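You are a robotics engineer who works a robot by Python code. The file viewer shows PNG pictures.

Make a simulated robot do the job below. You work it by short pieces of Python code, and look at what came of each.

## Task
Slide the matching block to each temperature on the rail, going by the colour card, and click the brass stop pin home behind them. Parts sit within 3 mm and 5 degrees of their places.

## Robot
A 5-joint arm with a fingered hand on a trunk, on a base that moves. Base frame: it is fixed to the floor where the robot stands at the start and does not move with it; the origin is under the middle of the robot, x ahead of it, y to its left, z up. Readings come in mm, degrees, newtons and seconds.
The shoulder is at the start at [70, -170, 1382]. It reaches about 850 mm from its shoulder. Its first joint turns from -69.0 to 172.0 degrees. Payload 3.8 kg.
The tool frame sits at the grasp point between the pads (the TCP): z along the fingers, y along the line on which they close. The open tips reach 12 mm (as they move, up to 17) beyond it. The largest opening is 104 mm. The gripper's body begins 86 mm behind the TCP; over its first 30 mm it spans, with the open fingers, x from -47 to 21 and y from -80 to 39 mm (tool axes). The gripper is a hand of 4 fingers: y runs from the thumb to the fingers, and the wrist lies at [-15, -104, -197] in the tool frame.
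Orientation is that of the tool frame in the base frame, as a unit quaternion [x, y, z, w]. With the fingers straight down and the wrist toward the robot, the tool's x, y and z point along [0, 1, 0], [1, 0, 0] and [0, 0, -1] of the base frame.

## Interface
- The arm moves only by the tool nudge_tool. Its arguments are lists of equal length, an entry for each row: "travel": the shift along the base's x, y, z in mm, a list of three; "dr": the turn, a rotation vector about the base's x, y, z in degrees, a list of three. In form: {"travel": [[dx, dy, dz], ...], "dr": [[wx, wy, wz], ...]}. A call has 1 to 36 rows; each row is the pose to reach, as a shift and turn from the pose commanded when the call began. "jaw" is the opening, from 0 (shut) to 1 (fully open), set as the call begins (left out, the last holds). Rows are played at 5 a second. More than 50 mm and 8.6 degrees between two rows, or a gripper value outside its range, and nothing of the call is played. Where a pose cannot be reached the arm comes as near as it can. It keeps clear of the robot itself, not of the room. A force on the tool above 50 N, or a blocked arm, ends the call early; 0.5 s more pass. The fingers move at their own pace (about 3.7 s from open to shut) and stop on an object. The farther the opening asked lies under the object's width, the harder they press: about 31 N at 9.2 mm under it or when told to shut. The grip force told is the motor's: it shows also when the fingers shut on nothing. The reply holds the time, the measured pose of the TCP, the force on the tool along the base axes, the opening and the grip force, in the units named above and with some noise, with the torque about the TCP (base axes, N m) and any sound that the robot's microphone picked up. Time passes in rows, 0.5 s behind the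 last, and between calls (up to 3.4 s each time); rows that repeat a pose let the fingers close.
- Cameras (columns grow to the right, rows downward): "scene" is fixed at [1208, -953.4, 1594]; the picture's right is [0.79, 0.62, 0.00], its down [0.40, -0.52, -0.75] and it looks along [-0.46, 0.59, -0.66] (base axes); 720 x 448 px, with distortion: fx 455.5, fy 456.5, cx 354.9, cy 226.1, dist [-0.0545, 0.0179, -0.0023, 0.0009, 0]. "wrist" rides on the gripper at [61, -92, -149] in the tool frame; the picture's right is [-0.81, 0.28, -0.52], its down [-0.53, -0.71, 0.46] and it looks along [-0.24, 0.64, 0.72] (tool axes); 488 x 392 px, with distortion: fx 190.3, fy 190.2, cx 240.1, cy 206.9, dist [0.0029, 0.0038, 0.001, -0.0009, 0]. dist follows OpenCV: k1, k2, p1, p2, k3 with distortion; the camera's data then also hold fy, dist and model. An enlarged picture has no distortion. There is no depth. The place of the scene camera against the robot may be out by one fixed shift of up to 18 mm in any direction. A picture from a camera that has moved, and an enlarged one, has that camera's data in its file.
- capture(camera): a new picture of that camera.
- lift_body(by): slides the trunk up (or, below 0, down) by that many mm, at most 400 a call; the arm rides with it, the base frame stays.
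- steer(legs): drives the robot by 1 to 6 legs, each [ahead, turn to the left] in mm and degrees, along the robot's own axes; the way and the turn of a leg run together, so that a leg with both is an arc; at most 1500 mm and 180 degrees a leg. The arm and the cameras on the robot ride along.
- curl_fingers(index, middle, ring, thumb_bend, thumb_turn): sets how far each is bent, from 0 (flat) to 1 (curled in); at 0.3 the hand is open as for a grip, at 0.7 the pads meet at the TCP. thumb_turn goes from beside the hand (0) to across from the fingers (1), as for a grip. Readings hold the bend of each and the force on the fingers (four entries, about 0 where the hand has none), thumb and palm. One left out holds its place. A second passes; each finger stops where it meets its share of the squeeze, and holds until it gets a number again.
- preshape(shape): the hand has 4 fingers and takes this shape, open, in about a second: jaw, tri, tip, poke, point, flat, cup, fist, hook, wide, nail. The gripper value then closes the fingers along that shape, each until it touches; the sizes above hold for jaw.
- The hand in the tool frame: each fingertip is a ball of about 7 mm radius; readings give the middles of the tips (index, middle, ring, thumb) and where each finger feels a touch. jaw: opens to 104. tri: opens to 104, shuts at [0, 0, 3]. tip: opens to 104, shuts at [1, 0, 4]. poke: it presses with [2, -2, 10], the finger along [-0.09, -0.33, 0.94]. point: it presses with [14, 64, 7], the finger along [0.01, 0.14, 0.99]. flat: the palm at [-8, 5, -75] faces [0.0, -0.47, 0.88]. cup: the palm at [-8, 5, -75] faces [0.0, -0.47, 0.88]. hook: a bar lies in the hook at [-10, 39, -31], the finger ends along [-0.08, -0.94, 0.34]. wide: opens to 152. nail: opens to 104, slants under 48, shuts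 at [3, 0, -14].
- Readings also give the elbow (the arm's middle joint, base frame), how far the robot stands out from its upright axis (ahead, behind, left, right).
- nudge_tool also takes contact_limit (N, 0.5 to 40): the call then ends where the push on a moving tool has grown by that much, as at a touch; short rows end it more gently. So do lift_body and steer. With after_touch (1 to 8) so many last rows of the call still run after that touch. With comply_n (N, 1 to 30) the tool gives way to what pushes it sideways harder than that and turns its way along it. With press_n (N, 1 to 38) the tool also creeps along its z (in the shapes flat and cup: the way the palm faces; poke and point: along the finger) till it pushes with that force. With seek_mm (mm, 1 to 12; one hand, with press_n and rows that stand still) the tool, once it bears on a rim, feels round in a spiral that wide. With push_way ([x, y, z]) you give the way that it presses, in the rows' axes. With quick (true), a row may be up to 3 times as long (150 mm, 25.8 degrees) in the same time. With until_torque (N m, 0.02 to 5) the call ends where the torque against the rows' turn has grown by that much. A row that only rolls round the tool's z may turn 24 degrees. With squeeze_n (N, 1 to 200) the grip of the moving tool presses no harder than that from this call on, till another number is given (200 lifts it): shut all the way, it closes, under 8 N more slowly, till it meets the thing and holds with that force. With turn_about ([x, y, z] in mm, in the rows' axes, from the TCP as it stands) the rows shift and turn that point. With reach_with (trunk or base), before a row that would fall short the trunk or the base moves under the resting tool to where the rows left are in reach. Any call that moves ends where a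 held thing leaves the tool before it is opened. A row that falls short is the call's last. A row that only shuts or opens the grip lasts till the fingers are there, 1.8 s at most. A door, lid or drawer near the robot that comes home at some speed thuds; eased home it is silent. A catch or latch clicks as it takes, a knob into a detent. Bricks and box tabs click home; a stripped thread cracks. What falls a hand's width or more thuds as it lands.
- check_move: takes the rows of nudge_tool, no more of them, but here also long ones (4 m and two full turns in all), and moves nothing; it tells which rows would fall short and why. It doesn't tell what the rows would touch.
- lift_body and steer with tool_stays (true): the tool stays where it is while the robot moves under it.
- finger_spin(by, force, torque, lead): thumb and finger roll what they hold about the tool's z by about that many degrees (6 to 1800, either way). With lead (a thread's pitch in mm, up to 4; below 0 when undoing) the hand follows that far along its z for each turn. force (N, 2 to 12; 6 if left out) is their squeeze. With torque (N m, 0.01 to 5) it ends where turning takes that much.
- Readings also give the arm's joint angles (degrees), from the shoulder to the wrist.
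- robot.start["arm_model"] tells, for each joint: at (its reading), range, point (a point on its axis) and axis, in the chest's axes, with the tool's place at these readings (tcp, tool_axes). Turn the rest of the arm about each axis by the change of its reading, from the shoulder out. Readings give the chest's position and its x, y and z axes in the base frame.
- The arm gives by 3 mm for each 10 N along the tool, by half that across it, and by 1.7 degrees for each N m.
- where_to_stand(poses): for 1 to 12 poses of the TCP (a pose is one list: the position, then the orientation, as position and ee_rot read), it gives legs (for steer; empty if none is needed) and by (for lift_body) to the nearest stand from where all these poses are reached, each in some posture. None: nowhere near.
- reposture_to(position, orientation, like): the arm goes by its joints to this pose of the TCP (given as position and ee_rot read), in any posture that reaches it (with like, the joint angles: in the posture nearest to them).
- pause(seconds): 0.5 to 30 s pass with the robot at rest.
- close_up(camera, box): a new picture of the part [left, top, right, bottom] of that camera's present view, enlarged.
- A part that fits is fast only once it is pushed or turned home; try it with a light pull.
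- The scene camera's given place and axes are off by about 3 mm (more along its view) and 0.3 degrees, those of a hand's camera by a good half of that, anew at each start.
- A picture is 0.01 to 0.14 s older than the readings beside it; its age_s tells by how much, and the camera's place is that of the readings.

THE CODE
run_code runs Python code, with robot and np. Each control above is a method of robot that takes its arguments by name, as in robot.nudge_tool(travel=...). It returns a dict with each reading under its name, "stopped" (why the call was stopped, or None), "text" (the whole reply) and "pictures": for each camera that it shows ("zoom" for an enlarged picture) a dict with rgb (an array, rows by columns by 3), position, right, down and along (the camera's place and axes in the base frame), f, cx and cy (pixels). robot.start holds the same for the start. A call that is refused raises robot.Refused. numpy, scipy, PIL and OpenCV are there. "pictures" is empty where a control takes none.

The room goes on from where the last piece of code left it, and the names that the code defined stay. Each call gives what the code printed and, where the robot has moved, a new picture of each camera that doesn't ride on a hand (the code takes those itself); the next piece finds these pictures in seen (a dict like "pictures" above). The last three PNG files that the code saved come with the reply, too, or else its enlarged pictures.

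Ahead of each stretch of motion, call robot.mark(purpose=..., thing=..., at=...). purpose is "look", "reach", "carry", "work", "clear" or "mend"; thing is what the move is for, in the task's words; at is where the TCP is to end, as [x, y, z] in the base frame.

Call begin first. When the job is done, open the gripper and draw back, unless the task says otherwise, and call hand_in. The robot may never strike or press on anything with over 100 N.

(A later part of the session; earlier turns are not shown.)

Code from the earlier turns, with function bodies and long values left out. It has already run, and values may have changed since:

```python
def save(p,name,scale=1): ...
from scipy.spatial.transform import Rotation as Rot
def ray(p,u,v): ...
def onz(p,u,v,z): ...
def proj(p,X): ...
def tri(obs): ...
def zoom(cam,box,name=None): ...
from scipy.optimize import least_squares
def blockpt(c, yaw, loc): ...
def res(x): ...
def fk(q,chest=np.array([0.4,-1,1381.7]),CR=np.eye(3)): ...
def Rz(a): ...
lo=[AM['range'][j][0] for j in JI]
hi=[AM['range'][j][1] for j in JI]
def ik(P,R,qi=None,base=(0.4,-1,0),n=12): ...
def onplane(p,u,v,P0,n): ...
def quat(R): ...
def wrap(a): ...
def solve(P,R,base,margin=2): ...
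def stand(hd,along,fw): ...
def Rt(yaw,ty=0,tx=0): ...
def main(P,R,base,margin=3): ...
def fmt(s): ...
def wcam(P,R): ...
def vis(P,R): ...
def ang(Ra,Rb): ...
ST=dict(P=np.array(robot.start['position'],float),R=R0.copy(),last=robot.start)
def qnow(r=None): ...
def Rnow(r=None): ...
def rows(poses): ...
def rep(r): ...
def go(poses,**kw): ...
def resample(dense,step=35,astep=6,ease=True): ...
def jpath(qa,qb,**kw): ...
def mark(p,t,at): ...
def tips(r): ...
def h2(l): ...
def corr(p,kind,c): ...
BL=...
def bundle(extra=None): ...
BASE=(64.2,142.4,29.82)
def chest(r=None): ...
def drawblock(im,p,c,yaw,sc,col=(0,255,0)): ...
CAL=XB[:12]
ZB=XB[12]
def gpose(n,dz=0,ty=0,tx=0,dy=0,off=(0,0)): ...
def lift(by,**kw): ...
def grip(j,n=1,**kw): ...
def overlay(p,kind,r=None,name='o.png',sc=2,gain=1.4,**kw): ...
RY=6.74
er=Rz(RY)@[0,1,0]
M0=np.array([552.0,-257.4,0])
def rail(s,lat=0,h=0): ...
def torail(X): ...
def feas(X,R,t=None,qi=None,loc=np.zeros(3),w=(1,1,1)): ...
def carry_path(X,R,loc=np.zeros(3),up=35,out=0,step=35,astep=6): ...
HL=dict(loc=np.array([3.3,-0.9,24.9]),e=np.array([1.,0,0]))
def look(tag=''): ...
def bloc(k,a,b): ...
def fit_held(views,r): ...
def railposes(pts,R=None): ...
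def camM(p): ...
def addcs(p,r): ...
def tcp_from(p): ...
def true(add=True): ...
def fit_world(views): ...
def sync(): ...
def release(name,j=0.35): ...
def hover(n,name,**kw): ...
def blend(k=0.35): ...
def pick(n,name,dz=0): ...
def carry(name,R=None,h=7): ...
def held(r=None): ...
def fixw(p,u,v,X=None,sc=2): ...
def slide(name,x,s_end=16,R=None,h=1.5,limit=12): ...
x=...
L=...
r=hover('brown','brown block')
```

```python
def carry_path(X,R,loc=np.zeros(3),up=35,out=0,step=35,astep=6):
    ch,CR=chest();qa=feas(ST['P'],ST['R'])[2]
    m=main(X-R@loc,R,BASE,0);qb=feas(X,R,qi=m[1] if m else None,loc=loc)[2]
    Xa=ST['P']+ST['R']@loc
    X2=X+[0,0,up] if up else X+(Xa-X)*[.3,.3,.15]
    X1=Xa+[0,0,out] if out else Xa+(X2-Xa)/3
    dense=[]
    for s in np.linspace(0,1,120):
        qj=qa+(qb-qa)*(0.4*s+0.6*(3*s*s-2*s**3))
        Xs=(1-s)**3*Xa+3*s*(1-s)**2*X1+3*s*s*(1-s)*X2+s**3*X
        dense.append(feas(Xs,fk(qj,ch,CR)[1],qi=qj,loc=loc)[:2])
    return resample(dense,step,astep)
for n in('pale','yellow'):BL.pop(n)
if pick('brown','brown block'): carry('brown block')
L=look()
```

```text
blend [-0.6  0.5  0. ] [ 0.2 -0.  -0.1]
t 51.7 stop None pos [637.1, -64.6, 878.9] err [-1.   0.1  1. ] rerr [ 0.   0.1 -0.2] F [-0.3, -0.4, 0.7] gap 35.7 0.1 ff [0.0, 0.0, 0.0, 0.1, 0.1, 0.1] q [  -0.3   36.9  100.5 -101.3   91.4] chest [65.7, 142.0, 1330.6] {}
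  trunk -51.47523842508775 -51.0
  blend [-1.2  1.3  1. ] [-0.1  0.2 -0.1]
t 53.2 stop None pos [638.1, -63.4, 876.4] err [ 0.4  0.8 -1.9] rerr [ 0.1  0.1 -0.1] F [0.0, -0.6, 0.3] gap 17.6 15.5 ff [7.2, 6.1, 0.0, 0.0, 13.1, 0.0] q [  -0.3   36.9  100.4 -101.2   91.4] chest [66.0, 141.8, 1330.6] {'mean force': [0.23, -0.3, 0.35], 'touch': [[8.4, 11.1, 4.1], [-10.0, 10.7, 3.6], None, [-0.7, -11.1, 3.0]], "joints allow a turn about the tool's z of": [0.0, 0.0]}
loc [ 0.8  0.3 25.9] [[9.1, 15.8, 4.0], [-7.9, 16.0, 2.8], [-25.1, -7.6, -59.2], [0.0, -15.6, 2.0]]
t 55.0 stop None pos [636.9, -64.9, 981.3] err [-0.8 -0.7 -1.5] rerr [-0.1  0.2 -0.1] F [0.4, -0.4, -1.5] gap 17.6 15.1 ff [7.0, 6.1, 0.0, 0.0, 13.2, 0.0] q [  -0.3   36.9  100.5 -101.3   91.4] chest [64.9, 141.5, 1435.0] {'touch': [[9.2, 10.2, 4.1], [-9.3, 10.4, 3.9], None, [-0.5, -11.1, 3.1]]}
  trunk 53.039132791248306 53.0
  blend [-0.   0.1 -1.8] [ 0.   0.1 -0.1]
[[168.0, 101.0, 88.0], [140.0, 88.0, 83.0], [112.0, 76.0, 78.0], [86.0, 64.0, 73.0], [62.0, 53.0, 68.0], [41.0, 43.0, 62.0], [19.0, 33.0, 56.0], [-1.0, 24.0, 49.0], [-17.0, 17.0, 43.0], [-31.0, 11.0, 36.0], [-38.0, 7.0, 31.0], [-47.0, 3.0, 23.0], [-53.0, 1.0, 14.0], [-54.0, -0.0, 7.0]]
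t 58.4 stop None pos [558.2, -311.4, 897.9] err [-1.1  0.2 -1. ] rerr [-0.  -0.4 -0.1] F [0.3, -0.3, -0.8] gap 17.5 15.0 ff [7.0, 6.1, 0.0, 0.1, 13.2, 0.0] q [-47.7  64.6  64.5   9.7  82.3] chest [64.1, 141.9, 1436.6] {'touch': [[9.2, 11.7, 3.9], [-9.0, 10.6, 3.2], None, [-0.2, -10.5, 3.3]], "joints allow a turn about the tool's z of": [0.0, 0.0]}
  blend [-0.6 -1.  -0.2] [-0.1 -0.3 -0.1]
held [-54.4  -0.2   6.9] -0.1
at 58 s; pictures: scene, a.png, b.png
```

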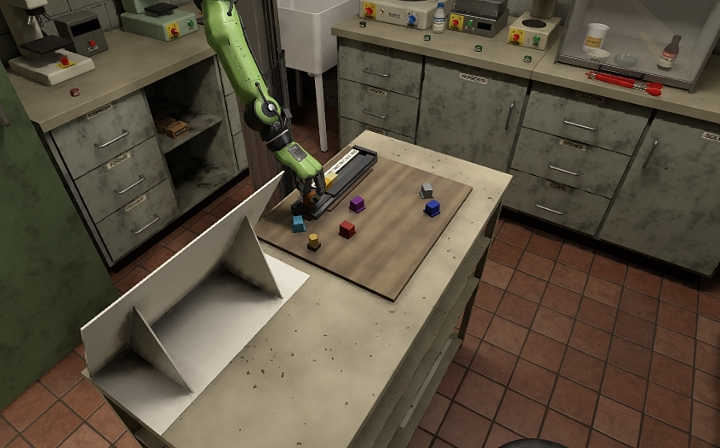

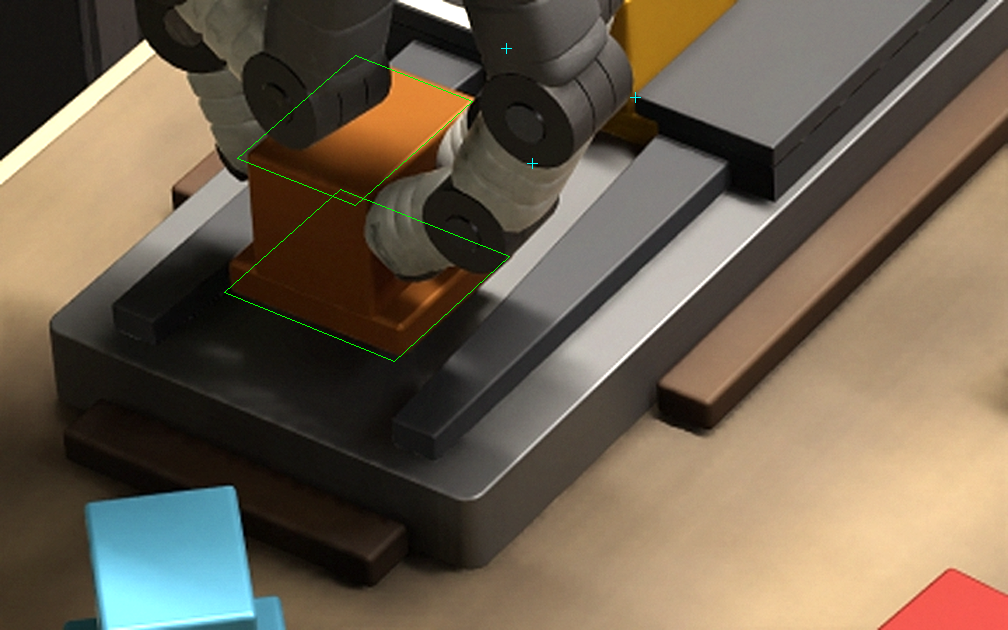

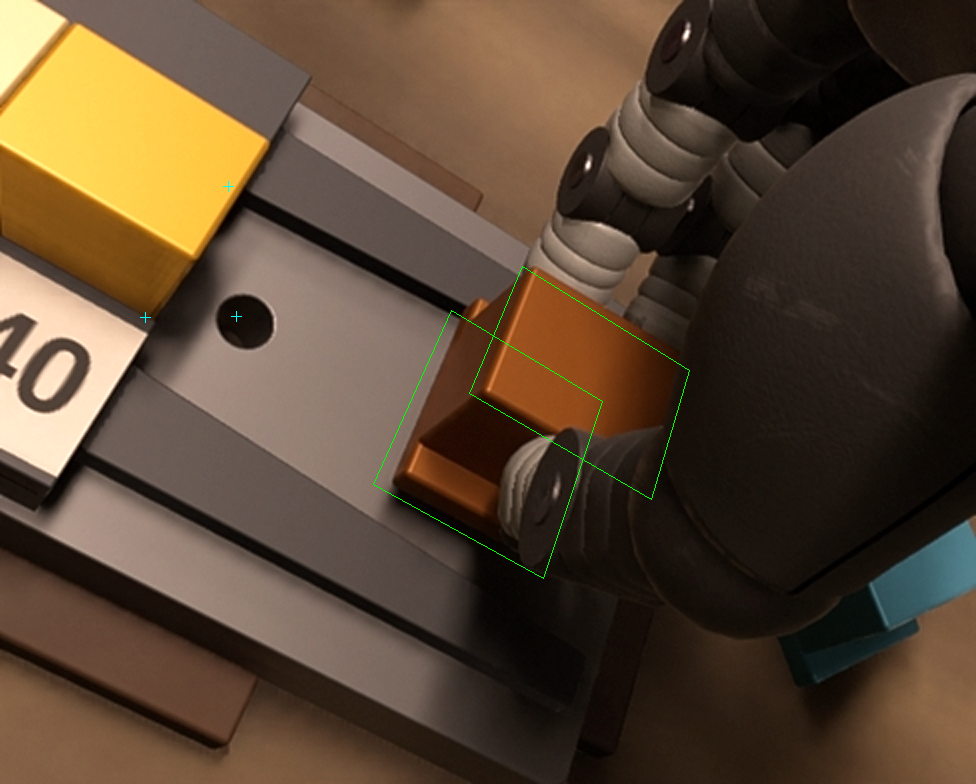

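```python
M0=M0+0.3*er
def fitb(S,hole,Wp):
    ks=[('t',-1,-1),('t',-1,1),('t',1,1),('b',-1,-1),('b',-1,1)];kw=[('t',1,1),('t',1,-1),('b',1,-1),('f',1,1)]
    return fit_world([(L[0],'s',1.4,[k+p for k,p in zip(ks,S) if p]),(fixw(L[1],*hole),'w',2,[k+p for k,p in zip(kw,Wp) if p])])
x=fitb([(245,156),(362,200),(476,97),(229,287),(400,355)],(246,321),[(533,266),(486,392),(393,483),(479,299)])
if abs(x[2]-7)<1.8 and abs(x[1])<2:
    r=slide('brown block',x,h=1.2)
    L=look()
```

```text
[-54.6   0.7   8.1   0.1  -0.5  -0.6] 0.4780439238471131
t 61.9 stop None pos [551.9, -243.7, 891.2] err [ 0.2 -1.9 -1.8] rerr [0.1 0.1 0.1] F [-1.0, -1.1, -1.8] gap 17.6 15.3 ff [7.3, 5.4, 0.0, 0.1, 14.4, 0.0] q [-50.2  65.7  79.6  -3.9  84. ] chest [65.3, 141.2, 1435.1] {'touch': [[8.8, 10.7, 3.9], [-9.0, 11.9, 2.9], None, [-1.1, -11.1, 3.5]], "joints allow a turn about the tool's z of": [20.0, 0.0]}
[0.03, 0.0, -0.02]
held [16.   0.   1.2] 0.1
at 62 s; pictures: scene, a.png, b.png
```

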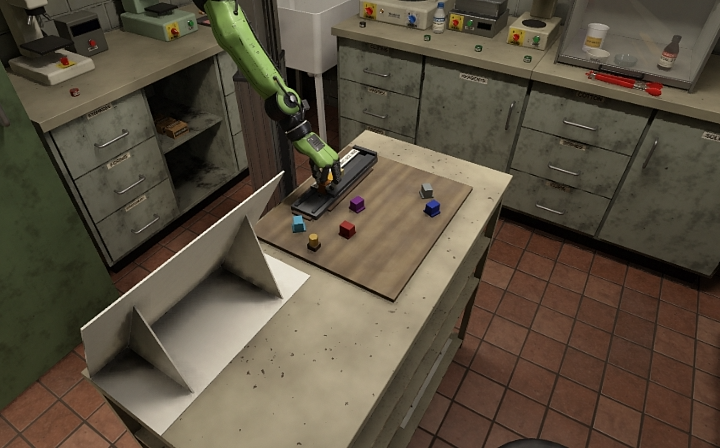

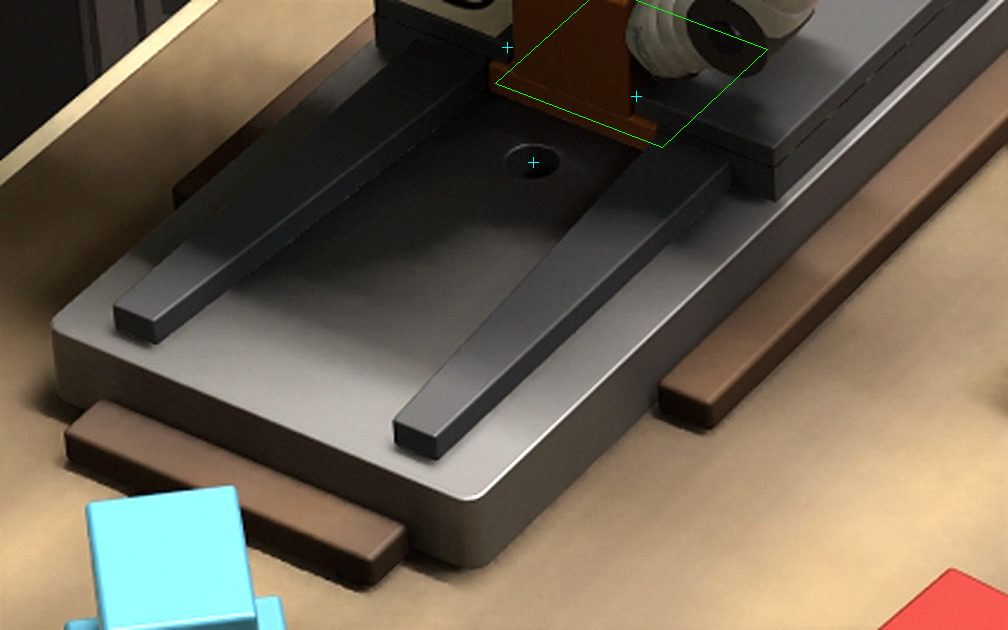

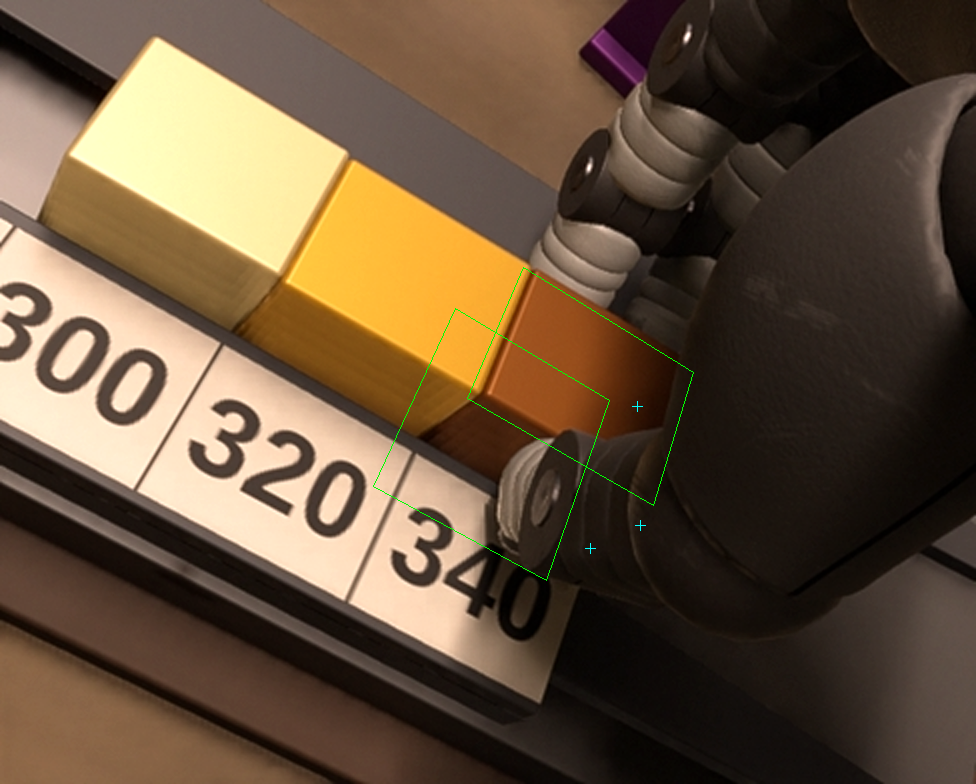

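```python
BL.pop('brown');GH=26.0
release('brown block');blend()
r=hover('purple','violet block')
if r and not r['stopped'] and pick('purple','violet block'): carry('violet block')
L=look()
```

```text
t 63.4 stop None pos [551.8, -242.3, 890.4] err [ 0.1 -0.5 -2.6] rerr [ 0.3 -0.   0.2] F [-0.6, -0.5, 0.3] gap 36.0 0.0 ff [0.0, 0.0, 0.0, 0.1, 0.0, 0.0] q [-49.9  65.4  79.6  -3.9  83.7] chest [65.1, 141.6, 1435.1] {'mean force': [-0.34, -0.66, -0.19], "joints allow a turn about the tool's z of": [20.0, 0.0]}
  blend [ 0.7 -0.5 -1.3] [ 0.2 -0.1  0.1]
grasp [ 650.5 -236.9  878.3] (-42, [-59, 90, 84, -15, 120], 0.83)
[[15.0, 3.0, 39.0], [14.0, 10.0, 58.0], [14.0, 19.0, 70.0], [12.0, 46.0, 88.0], [10.0, 75.0, 99.0], [10.0, 82.0, 101.0], [10.0, 83.0, 101.0], [9.0, 87.0, 103.0], [9.0, 98.0, 106.0], [9.0, 100.0, 107.0]]
would fall short: row 7 (row 7: the arm can't take that pose from this posture; short by 2.0 mm and 12.0 degrees; another posture of the arm reaches the last pose; with reach_with the robot looks for a place from which the rows are in reach)
fingertips at the last pose, as now bent (base frame): [[676.0, -231.0, 968.0], [674.0, -249.0, 969.0], [640.0, -261.0, 1028.0], [623.0, -234.0, 969.0]]
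held [15.8  0.2  0.7] 0.1
at 63 s; pictures: scene, a.png, b.png
```

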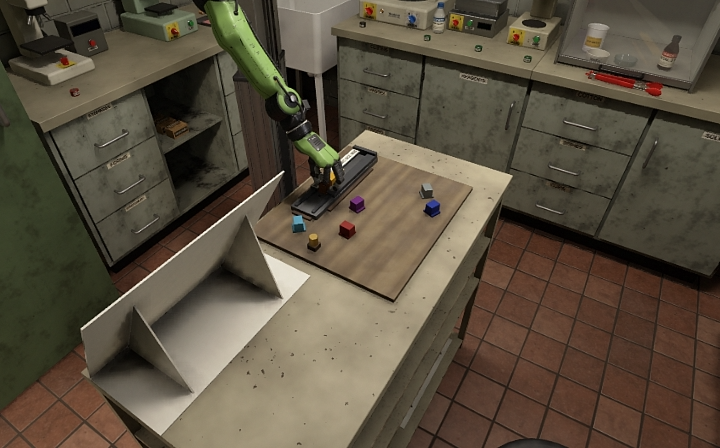

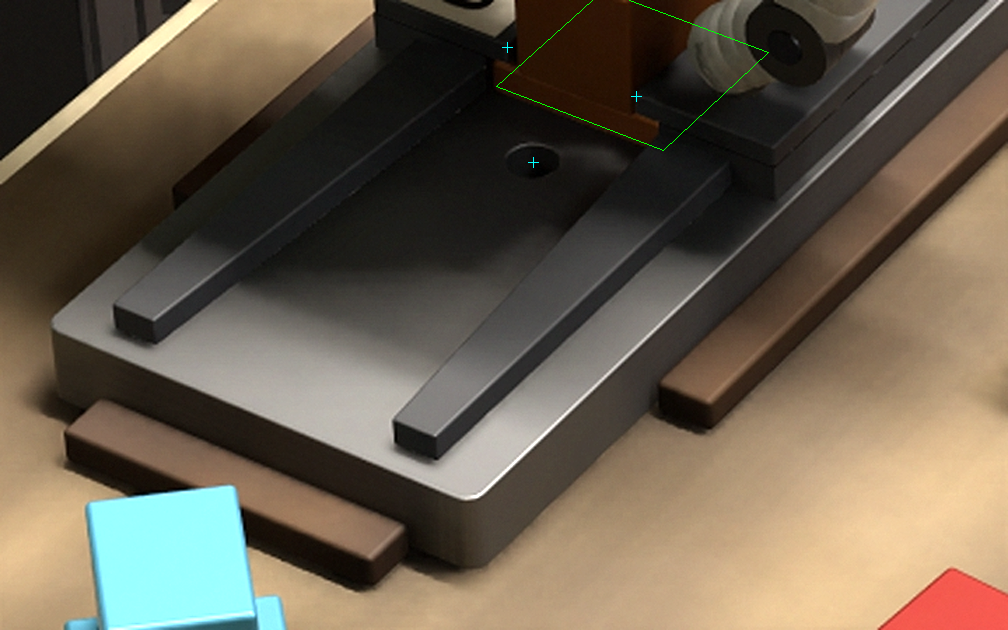

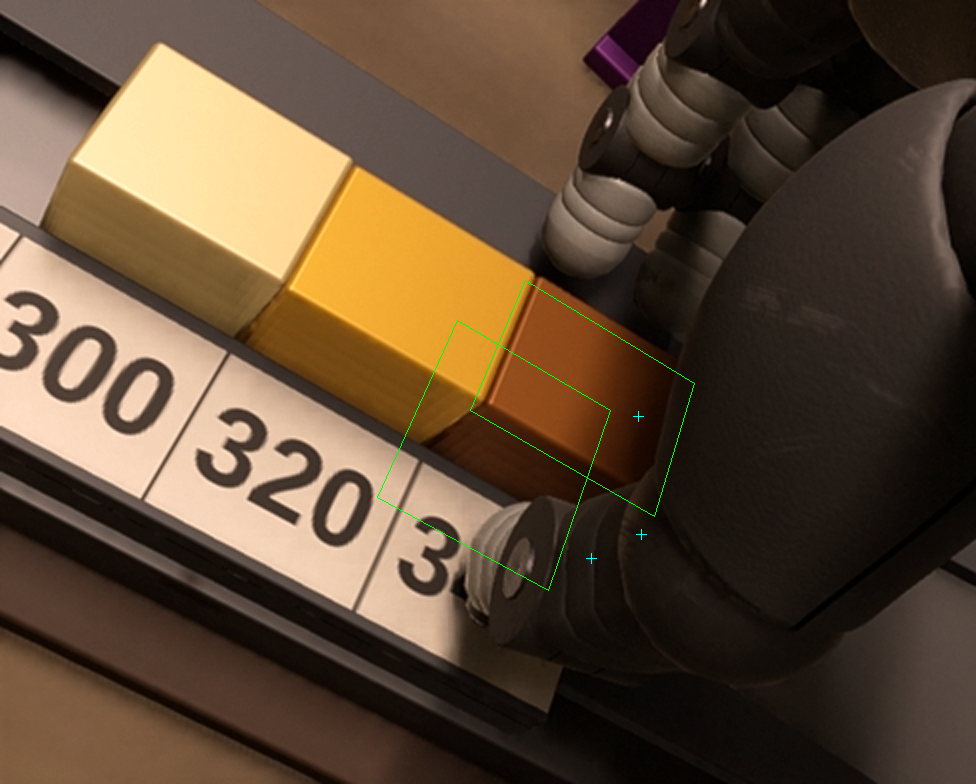

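```python
def carry_path(X,R,loc=np.zeros(3),up=35,out=0,step=35,astep=6):
    ch,CR=chest();qa=feas(ST['P'],ST['R'])[2]
    m=main(X-R@loc,R,BASE,0);qb=feas(X,R,qi=m[1] if m else None,loc=loc)[2]
    Xa=ST['P']+ST['R']@loc
    X2=X+[0,0,up] if up else X+(Xa-X)*[.3,.3,.2]
    X1=Xa+[0,0,out] if out else Xa+(X2-Xa)/3
    dense=[];qs=[];D=X-Xa
    for s in np.linspace(0,1,150):
        Xs=(1-s)**3*Xa+3*s*(1-s)**2*X1+3*s*s*(1-s)*X2+s**3*X
        qj=qa+(qb-qa)*np.clip((Xs-Xa)@D/(D@D),0,1);Rj=fk(qj,ch,CR)[1]
        def r(q):
            p,Rr,_=fk(q,ch,CR);return np.r_[(p+Rr@loc-Xs),Rot.from_matrix(Rj.T@Rr).as_rotvec(degrees=True),(q-qj)*0.3]
        q=least_squares(r,np.clip(qj,np.array(lo)+.51,np.array(hi)-.51),bounds=(np.array(lo)+.5,np.array(hi)-.5)).x
        qs.append(q);dense.append(fk(q,ch,CR)[:2])
    print('  max dq',np.abs(np.diff(qs,axis=0)).max().round(1),'end tilt err',round(ang(dense[-1][1],R),1))
    return resample(dense,step,astep)
r=hover('purple','violet block')
if r and not r['stopped'] and pick('purple','violet block'): carry('violet block')
L=look()
```

```text
grasp [ 650.5 -236.9  878.3] (-42, [-59, 90, 84, -15, 120], 0.83)
  max dq 0.5 end tilt err 0.1
[[15.0, 3.0, 38.0], [14.0, 16.0, 59.0], [12.0, 43.0, 76.0], [11.0, 72.0, 91.0], [9.0, 92.0, 102.0], [9.0, 100.0, 107.0]]
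t 65.2 stop None pos [650.4, -237.2, 972.3] err [-0.1 -0.3 -0.7] rerr [ 0.1  0.1 -0.1] F [0.4, -0.3, -0.7] gap 36.1 0.1 ff [0.0, 0.0, 0.0, 0.0, 0.0, 0.1] q [-58.5  89.3  83.5 -14.5 120. ] chest [65.0, 141.5, 1435.1] {"joints allow a turn about the tool's z of": [10.0, 0.0]}
  blend [-0.1 -0.6 -0.6] [0.  0.1 0. ]
t 66.9 stop None pos [650.7, -237.1, 877.0] err [ 0.2 -0.  -1.3] rerr [-0.1  0.1  0.1] F [-0.7, 1.0, 0.1] gap 36.1 0.2 ff [0.0, 0.1, 0.1, 0.0, 0.1, 0.0] q [-58.6  89.4  83.4 -14.4 120.2] chest [64.4, 142.4, 1340.5] {}
  trunk -41.41584136870202 -41.0
  blend [-0.5 -0.3 -1.1] [0.  0.1 0. ]
t 68.4 stop None pos [651.1, -237.2, 876.3] err [ 0.7 -0.  -1.7] rerr [-0.1  0.   0.1] F [-0.4, -0.1, 0.9] gap 16.7 15.1 ff [8.2, 6.6, 0.0, 0.0, 14.7, 0.1] q [-58.6  89.3  83.5 -14.4 120.1] chest [64.1, 142.9, 1339.6] {'mean force': [0.25, 0.14, 0.32], 'touch': [[9.0, 10.8, 3.7], [-9.0, 11.2, 3.8], None, [0.2, -10.6, 2.5]], "joints allow a turn about the tool's z of": [10.0, -10.0]}
loc [ 0.8 -0.4 25.6] [[9.2, 14.5, 3.7], [-9.3, 15.1, 3.8], [-25.5, -7.3, -60.2], [0.2, -16.2, 3.1]]
t 70.0 stop None pos [650.1, -237.4, 972.1] err [-0.3 -0.2 -0.1] rerr [0.1 0.  0.1] F [0.0, 0.8, -1.0] gap 16.6 15.0 ff [8.1, 6.6, 0.0, 0.1, 14.8, 0.1] q [-58.5  89.2  83.6 -14.6 120. ] chest [64.8, 142.2, 1434.9] {'touch': [[8.9, 10.6, 3.6], [-9.5, 10.6, 3.8], None, [-0.3, -10.6, 3.5]]}
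  trunk 52.781945226686446 53.0
  blend [-0.1  0.1 -0.2] [-0.   0.1  0. ]
  max dq 0.3 end tilt err 0.6
[[1.0, 88.0, 75.0], [-14.0, 66.0, 65.0], [-31.0, 39.0, 54.0], [-47.0, 14.0, 36.0], [-53.0, 2.0, 17.0], [-54.0, -0.0, 7.0]]
t 71.7 stop None pos [559.7, -310.8, 897.1] err [ 0.5  0.5 -1.4] rerr [-0.1 -0.   0.2] F [-0.5, -0.2, -1.5] gap 16.6 15.1 ff [8.1, 6.8, 0.0, 0.1, 14.8, 0.1] q [-48.2  65.3  65.1   9.4  82.9] chest [64.6, 142.5, 1435.0] {'touch': [[9.3, 10.7, 3.8], [-9.0, 10.3, 3.5], None, [-0.4, -10.9, 2.6]], "joints allow a turn about the tool's z of": [0.0, 0.0]}
  blend [ 1.   0.2 -1.2] [-0.1 -0.   0.1]
held [-54.    0.4   6.6] -0.1
at 72 s; pictures: scene, a.png, b.png
```

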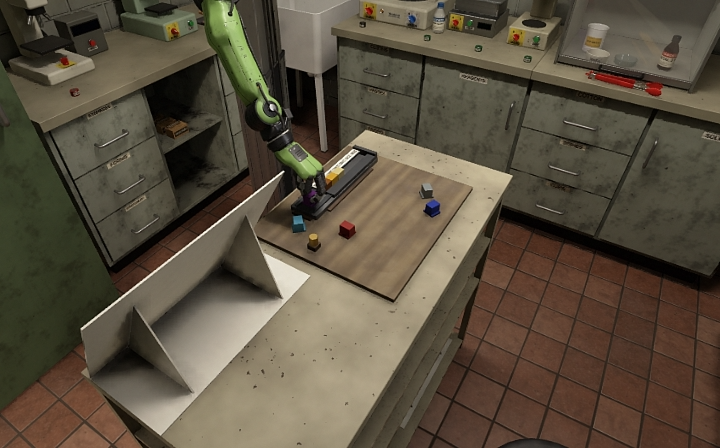

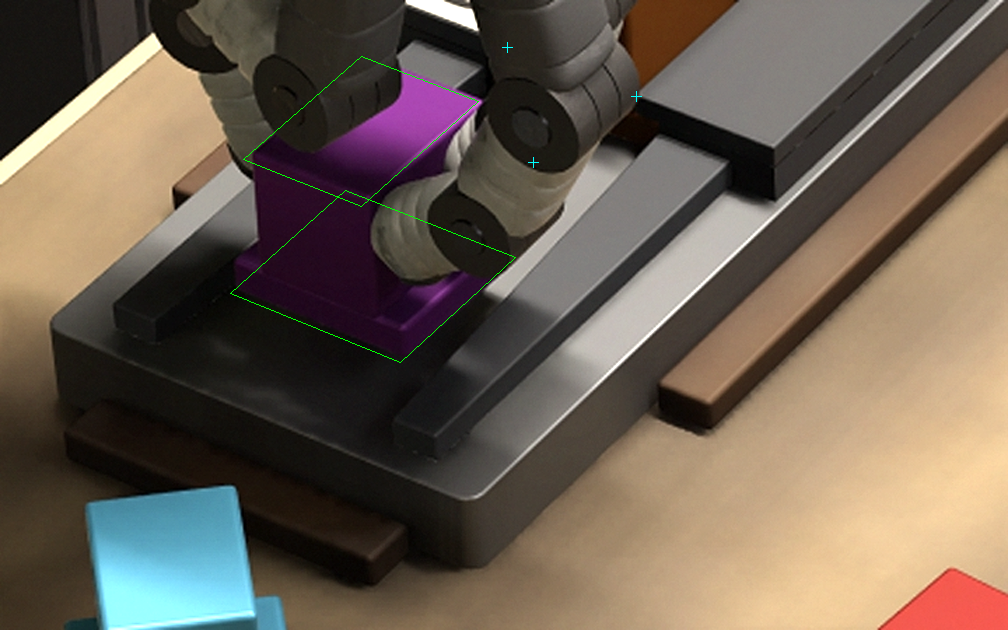

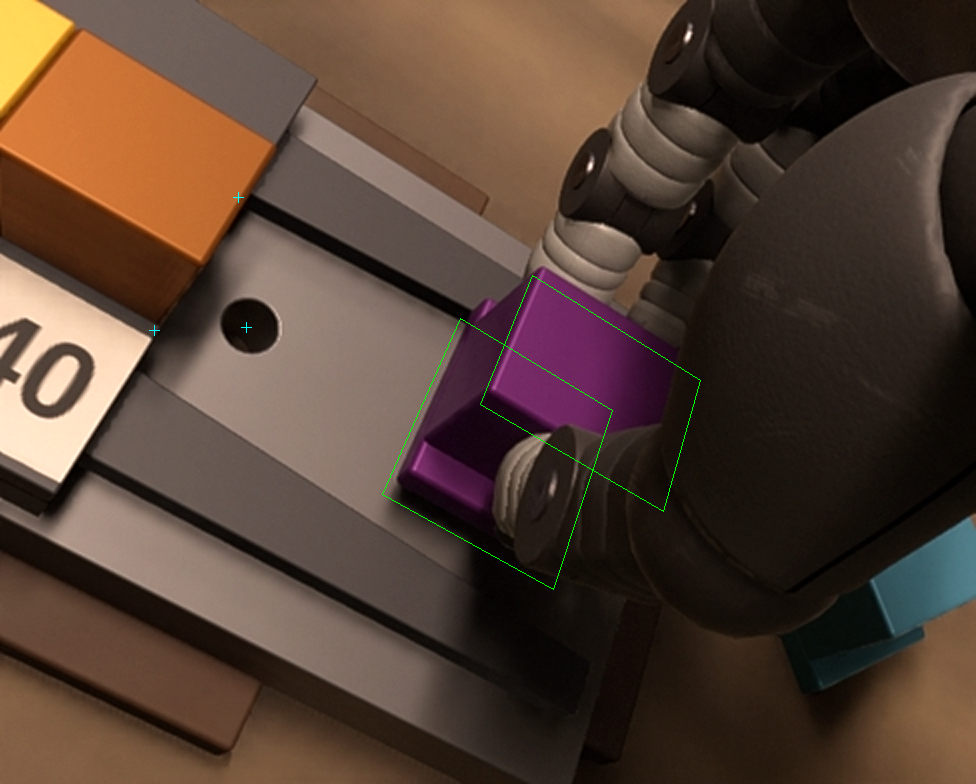

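```python
x=fitb([(251,154),(368,200),(483,98),(235,287),(405,357)],(250.5,325.5),[(541,266),(492,391),(397,483),(487,298)])
if abs(x[2]-7)<1.8 and abs(x[1])<2.2:
    r=slide('violet block',x,h=1.2)
    L=look()
for ty,tx,dy in [(15,0,0),(13,0,0),(12,0,0),(12,-3,0),(10,-3,2),(10,-5,0),(10,-5,2),(8,-5,3)]:
    Pg,Rg=gpose('blue',ty=ty,tx=tx,dy=dy);R=Rt(RY,ty,tx)
    print(ty,tx,dy,fmt(main(Pg,Rg,BASE,0)),[fmt(main(rail(s_,0,26),R,BASE,0)) for s_ in(-50,16)])
```

```text
[-54.2   1.5   8.1   0.1  -0.8  -0.1] 0.3892705805715402
t 75.3 stop None pos [550.4, -240.6, 891.0] err [-1.3  1.3 -1.7] rerr [0.1 0.2 0.1] F [1.0, -2.0, -1.2] gap 16.7 14.9 ff [7.6, 6.7, 0.0, 0.0, 13.7, 0.1] q [-50.1  65.5  80.1  -4.6  83.8] chest [64.6, 142.2, 1435.0] {'touch': [[8.1, 10.6, 4.5], [-8.5, 10.9, 4.5], None, [-0.3, -11.2, 3.2]], "joints allow a turn about the tool's z of": [20.0, 0.0]}
[0.02, -0.05, -0.03]
held [16.   0.   1.2] 0.1
15 0 0 (-167, [-61, 116, 70, 3, 160], 0.74) [(11, [-50, 68, 56, 31, 95], 0.73), (39, [-49, 66, 70, 18, 93], 0.79)]
13 0 0 (-158, [-63, 118, 70, 2, 161], 0.76) [(17, [-50, 68, 57, 28, 94], 0.74), (42, [-49, 65, 71, 15, 91], 0.79)]
12 0 0 (-154, [-64, 118, 70, 1, 162], 0.77) [(20, [-50, 68, 58, 27, 93], 0.74), (44, [-49, 65, 72, 13, 91], 0.79)]
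12 -3 0 (-156, [-62, 117, 73, -4, 160], 0.81) [(31, [-46, 64, 56, 27, 89], 0.73), (57, [-45, 61, 69, 14, 86], 0.76)]
10 -3 2 (-153, [-63, 118, 73, -4, 158], 0.81) [(36, [-46, 64, 57, 25, 88], 0.73), (61, [-45, 60, 70, 12, 84], 0.76)]
10 -5 0 (-149, [-64, 118, 75, -9, 160], 0.85) [(44, [-43, 61, 55, 26, 85], 0.72), (72, [-42, 57, 67, 13, 80], 0.74)]
10 -5 2 (-156, [-62, 117, 75, -7, 157], 0.83) [(44, [-43, 61, 55, 26, 85], 0.72), (72, [-42, 57, 67, 13, 80], 0.74)]
8 -5 3 (-151, [-63, 118, 74, -8, 156], 0.84) [(50, [-43, 61, 56, 23, 83], 0.72), (77, [-42, 56, 68, 11, 78], 0.73)]
at 75 s; pictures: scene, a.png, b.png
```

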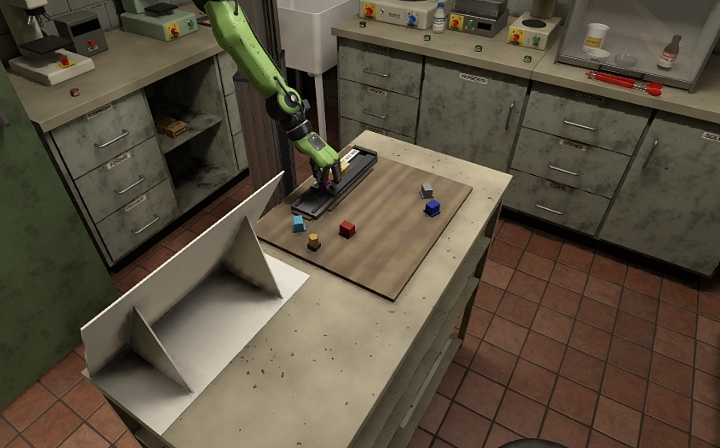

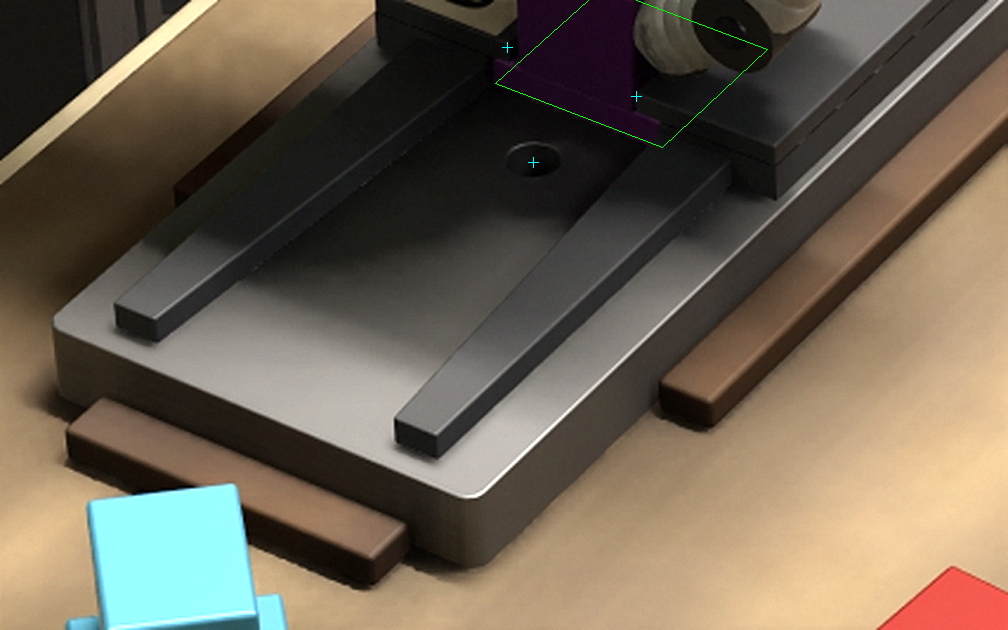

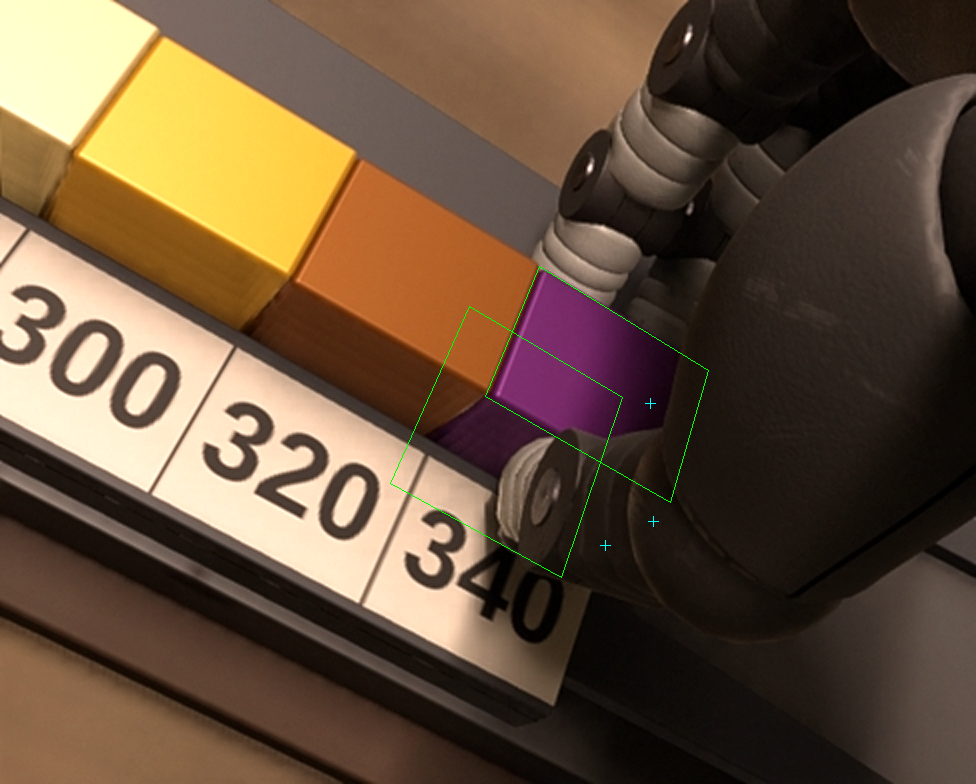

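```python
BL.pop('purple');GH=25.3;M0=M0+0.3*er
def pick(n,name,dz=0):
    Pg,Rg,tg=ST['g'];blend()
    mark('reach',name,Pg+[0,0,dz])
    r=lift(Pg[2]+dz-ST['P'][2])
    if r['stopped']:return False
    blend()
    r=grip(0.0,squeeze_n=15)
    x,y,a=BL[n];loc=ST['R'].T@(np.array([x,y,ZB])-ST['P']);print('loc',loc,r['fingertips'])
    HL['loc']=loc;HL['e']=ST['R'].T@Rz(a)[:,0]
    return 15<r['finger_gap']<23 and min(r['finger forces'][:2])>2
release('violet block');blend()
r=hover('blue','dark blue block',ty=12,tx=-1.5)
if r and not r['stopped'] and pick('blue','dark blue block'): carry('dark blue block',Rt(RY,12,-1.5))
L=look()
```

```text
t 76.6 stop None pos [550.0, -240.4, 890.7] err [-1.7  1.5 -2. ] rerr [-0.1 -0.  -0. ] F [0.5, -0.7, 0.1] gap 36.2 0.1 ff [0.1, 0.1, 0.0, 0.1, 0.0, 0.0] q [-50.   65.3  80.1  -4.7  83.6] chest [64.3, 142.7, 1435.0] {'mean force': [0.44, -0.63, -0.03], "joints allow a turn about the tool's z of": [20.0, 0.0]}
  blend [-1.3  1.1 -1.7] [ 0.  0. -0.]
grasp [ 807.9 -132.9  877.5] (-155, [-63, 118, 71, -2, 161], 0.79)
  max dq 0.7 end tilt err 0.0
[[16.0, 5.0, 40.0], [21.0, 24.0, 62.0], [29.0, 54.0, 85.0], [37.0, 84.0, 106.0], [46.0, 114.0, 126.0], [55.0, 144.0, 145.0], [64.0, 174.0, 165.0], [74.0, 204.0, 185.0], [83.0, 236.0, 203.0], [90.0, 259.0, 215.0], [93.0, 269.0, 220.0]]
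t 79.4 stop None pos [807.7, -133.4, 1086.2] err [-0.2 -0.5  0.7] rerr [0.1 0.2 0.1] F [1.0, -0.1, 0.0] gap 36.5 0.2 ff [0.1, 0.1, 0.0, 0.0, 0.0, 0.0] q [-63.2 117.8  71.3  -1.2 160.5] chest [64.0, 142.7, 1433.8] {"joints allow a turn about the tool's z of": [0.0, 0.0]}
  blend [ 0.4 -0.3  0. ] [0.1 0.2 0.3]
t 82.3 stop None pos [808.1, -132.1, 878.2] err [0.  0.9 0.7] rerr [ 0.  -0.1 -0. ] F [-0.9, -0.3, 0.5] gap 36.5 0.1 ff [0.0, 0.0, 0.0, 0.1, 0.0, 0.1] q [-63.  117.6  71.6  -1.6 160.4] chest [64.3, 143.2, 1226.4] {}
  trunk -155.27116409561444 -155.0
  blend [-0.1  1.1  0.2] [ 0.1 -0.1 -0. ]
t 84.0 stop None pos [807.3, -132.3, 877.3] err [-0.8  0.4 -0.2] rerr [-0. -0.  0.] F [-0.6, 0.0, -1.0] gap 18.4 15.3 ff [6.5, 6.1, 0.1, 0.0, 12.6, 0.0] q [-63.1 117.6  71.7  -1.7 160.4] chest [64.6, 142.8, 1226.4] {'mean force': [0.16, -0.19, 0.36], 'touch': [[8.8, 10.1, 4.5], [-8.3, 9.8, 2.8], None, [-0.3, -11.9, 3.4]], "joints allow a turn about the tool's z of": [0.0, 0.0]}
loc [-4.3 -1.1 24.8] [[8.5, 15.0, 3.6], [-8.0, 14.1, 4.1], [-24.9, -7.5, -61.7], [0.8, -17.6, 1.8]]
t 86.8 stop None pos [808.1, -133.0, 1069.6] err [ 0.  -0.3 -0.9] rerr [ 0.1 -0.  -0.1] F [0.5, -0.4, -1.6] gap 17.2 15.2 ff [7.5, 5.8, 0.1, 0.0, 13.3, 0.0] q [-63.  117.5  71.6  -1.6 160.4] chest [65.6, 141.9, 1420.4] {'touch': [[9.4, 10.6, 3.6], [-8.8, 10.3, 4.5], None, [0.7, -12.5, 3.4]]}
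  trunk 37.66127253563138 38.0
  blend [ 0.4 -0.3 -1.9] [0.2 0.  0. ]
  max dq 0.6 end tilt err 1.8
[[87.0, 256.0, 172.0], [73.0, 231.0, 160.0], [55.0, 200.0, 144.0], [38.0, 170.0, 128.0], [21.0, 139.0, 111.0], [4.0, 109.0, 95.0], [-13.0, 78.0, 77.0], [-29.0, 48.0, 58.0], [-44.0, 20.0, 37.0], [-52.0, 4.0, 18.0], [-54.0, -0.0, 7.0]]
t 89.4 stop None pos [557.9, -312.2, 897.6] err [-0.3 -1.3 -0.5] rerr [-0.2 -0.   0.1] F [0.5, 0.7, -1.6] gap 17.5 15.0 ff [7.3, 5.8, 0.0, 0.0, 13.1, 0.0] q [-46.   64.1  55.7  26.4  88.8] chest [64.4, 142.1, 1420.2] {'touch': [[9.5, 10.8, 3.6], [-8.8, 10.4, 3.1], None, [1.0, -12.9, 3.5]], "joints allow a turn about the tool's z of": [0.0, 0.0]}
  blend [-0.1 -1.3 -0.9] [-0.2  0.   0.2]
held [-54.5  -0.1   6.7] -0.8
at 89 s; pictures: scene, a.png, b.png
```

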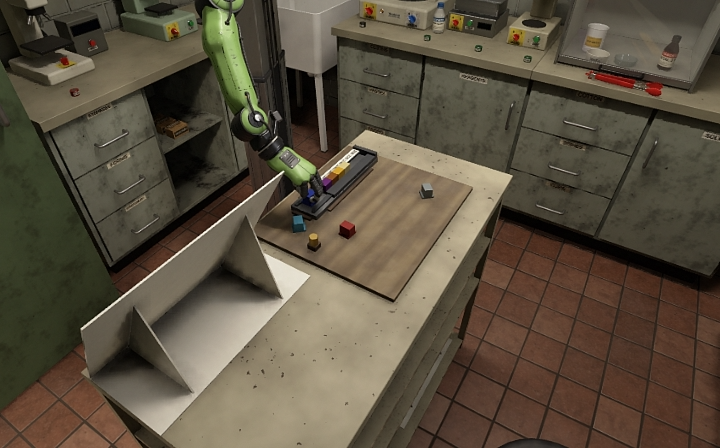

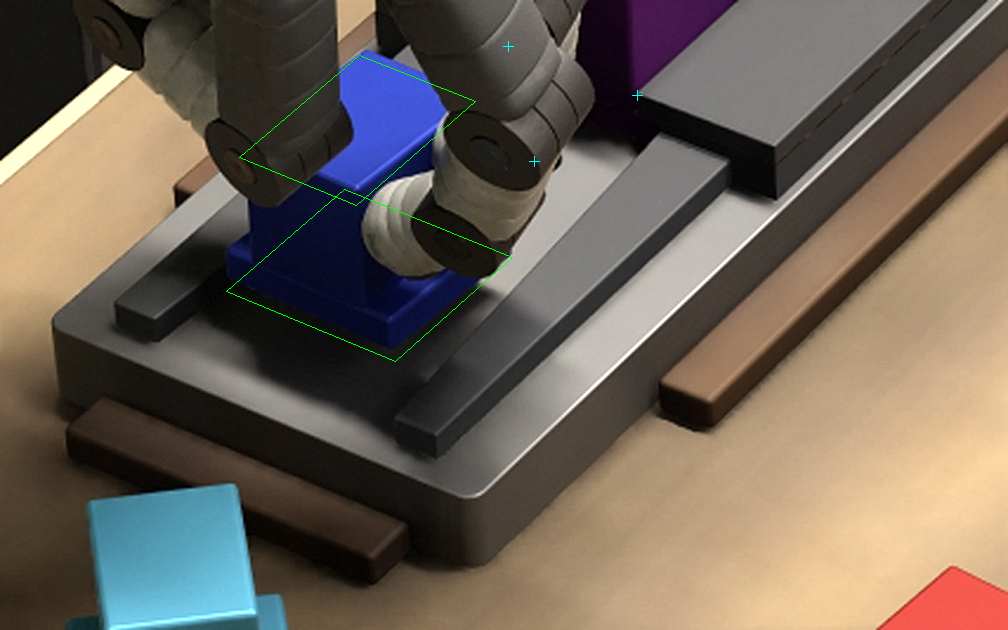

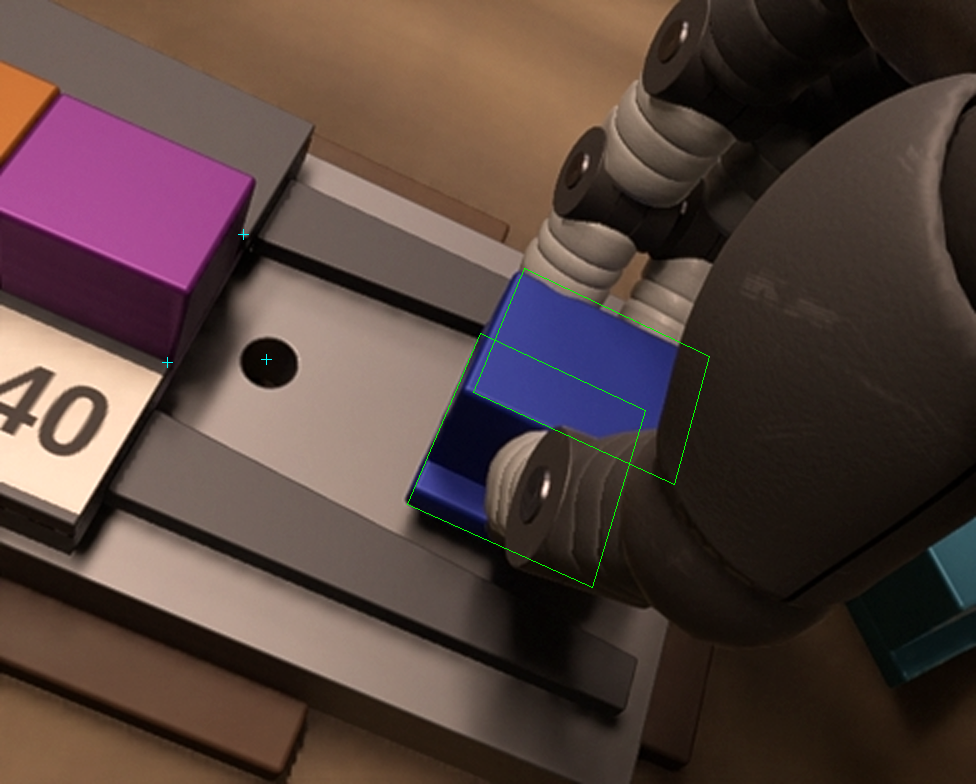

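```python
x=fit_world([(L[0],'s',1.4,[('t',-1,1,359,192),('t',1,-1,367,49),('b',-1,-1,227,279),('b',-1,1,393,348)]),(fixw(L[1],269.5,363),'w',2,[('t',1,1,517,270),('t',1,-1,465,390),('b',1,-1,408,505)])])
Rb=Rt(RY)@Rot.from_rotvec(x[3:],degrees=True).as_matrix()
Rw=Rt(RY)@Rb.T@ST['R'];print('needed vs planned',Rot.from_matrix(Rt(RY,12,-1.5).T@Rw).as_rotvec(degrees=True))
for s_,(p,R) in zip((-50,-30,-15,0,16),railposes([(s_,0,1.2) for s_ in(-50,-30,-15,0,16)],Rw)): print(s_,Rot.from_matrix(Rw.T@R).as_rotvec(degrees=True))
if abs(x[2]-7.5)<2.2 and abs(x[1])<2.2 and np.abs(x[3:]).max()<3:
    r=slide('dark blue block',x,R=Rw,h=1.3)
    L=look()
```

```text
[-53.8  -0.4   7.7   0.1  -2.3   1.6] 0.4552077847059327
needed vs planned [-1.2  1.3 -1.1]
-50 [-1.9 -1.5  0.8]
-30 [-0.5 -0.4  0.2]
-15 [ 0.5  0.3 -0.2]
0 [ 1.5  0.9 -0.4]
16 [ 2.4  1.3 -0.6]
t 92.9 stop None pos [551.2, -244.4, 890.8] err [ 0.1 -1.6 -1.5] rerr [ 0.2  0.  -0.2] F [0.1, -1.7, -1.7] gap 17.4 14.5 ff [6.7, 6.3, 0.0, 0.0, 13.7, 0.0] q [-49.1  65.4  68.5  19.1  91.1] chest [64.1, 142.8, 1418.5] {'touch': [[9.1, 10.4, 4.4], [-9.2, 9.6, 2.6], None, [-0.4, -12.0, 2.3]], "joints allow a turn about the tool's z of": [0.0, 0.0]}
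[-0.02, -0.01, 0.02]
held [16.   0.   1.3] 1.9
at 93 s; pictures: scene, a.png, b.png
```

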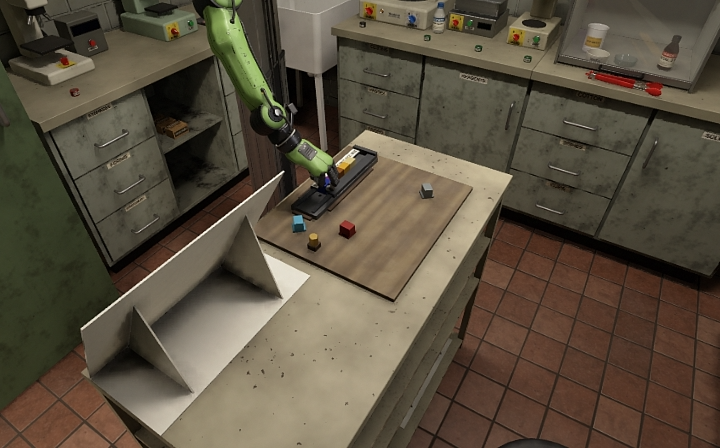

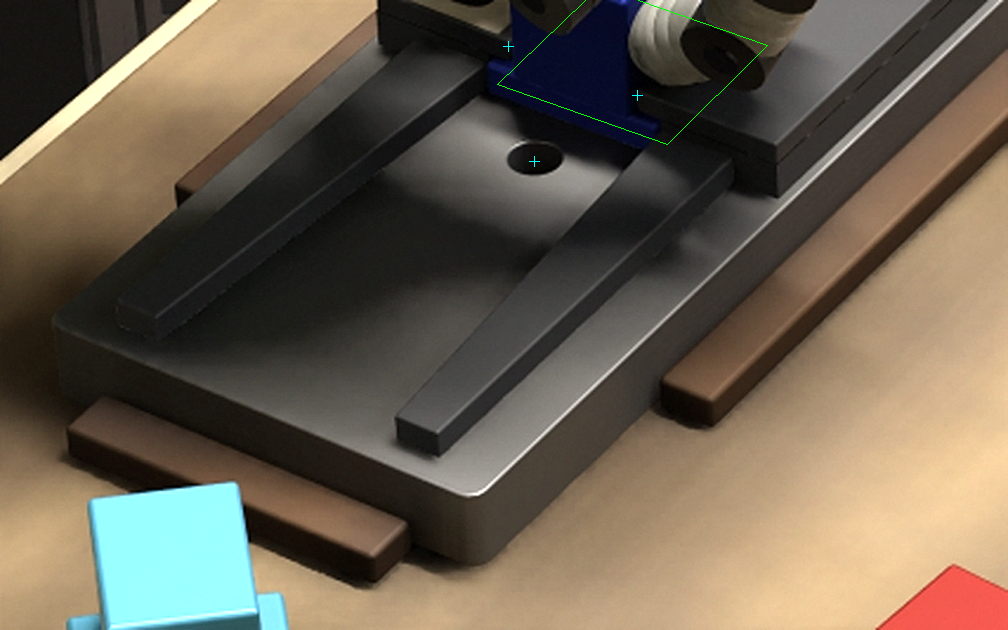

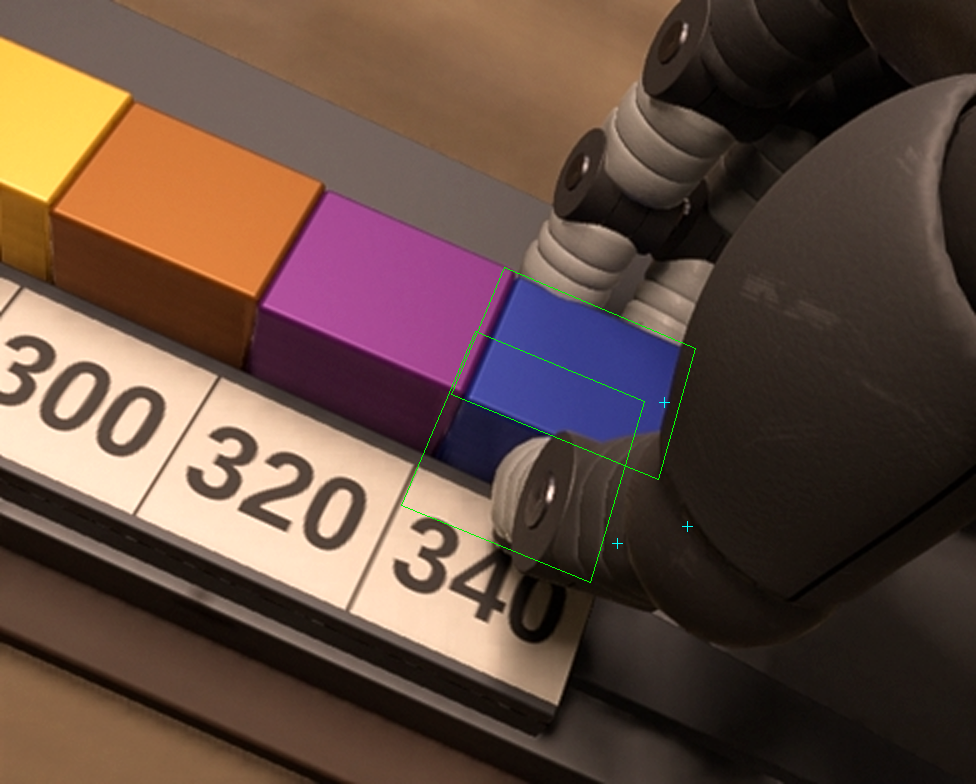

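```python
BL.pop('blue');GH=26.0;M0=M0+0.45*er
release('dark blue block');blend()
r=hover('lblue','light blue block')
if r: overlay(robot.capture(camera='wrist')['pictures']['wrist'],'w',r,'b.png');
```

```text
t 94.2 stop None pos [551.0, -242.9, 890.5] err [-0.1 -0.1 -1.8] rerr [ 0.1 -0.2 -0.1] F [0.2, 0.0, -0.5] gap 37.0 0.0 ff [0.1, 0.0, 0.0, 0.0, 0.0, 0.1] q [-48.9  65.3  68.6  19.   91. ] chest [63.7, 143.1, 1418.5] {'mean force': [-0.04, -0.76, -0.24], "joints allow a turn about the tool's z of": [0.0, 0.0]}
  blend [ 0.3 -0.2 -1.7] [ 0.1 -0.1 -0.3]
grasp [ 587.1 -383.3  878.3] (-146, [-56, 84, 31, 71, 68], 0.4)
  max dq 0.5 end tilt err 0.0
[[12.0, 1.0, 35.0], [6.0, 3.0, 53.0], [-8.0, 5.0, 77.0], [-28.0, 8.0, 101.0], [-53.0, 11.0, 128.0], [-80.0, 14.0, 153.0], [-105.0, 17.0, 175.0], [-123.0, 19.0, 190.0], [-130.0, 20.0, 196.0]]
t 96.4 stop None pos [588.7, -383.0, 1062.2] err [1.6 0.3 0. ] rerr [ 0.   0.1 -0.1] F [-0.4, 0.2, 0.0] gap 36.8 0.1 ff [0.1, 0.0, 0.0, 0.0, 0.0, 0.0] q [-55.8  83.6  30.7  70.6  68.2] chest [64.9, 141.7, 1420.4] {"joints allow a turn about the tool's z of": [0.0, 0.0]}
at 96 s; pictures: scene, b.png
```

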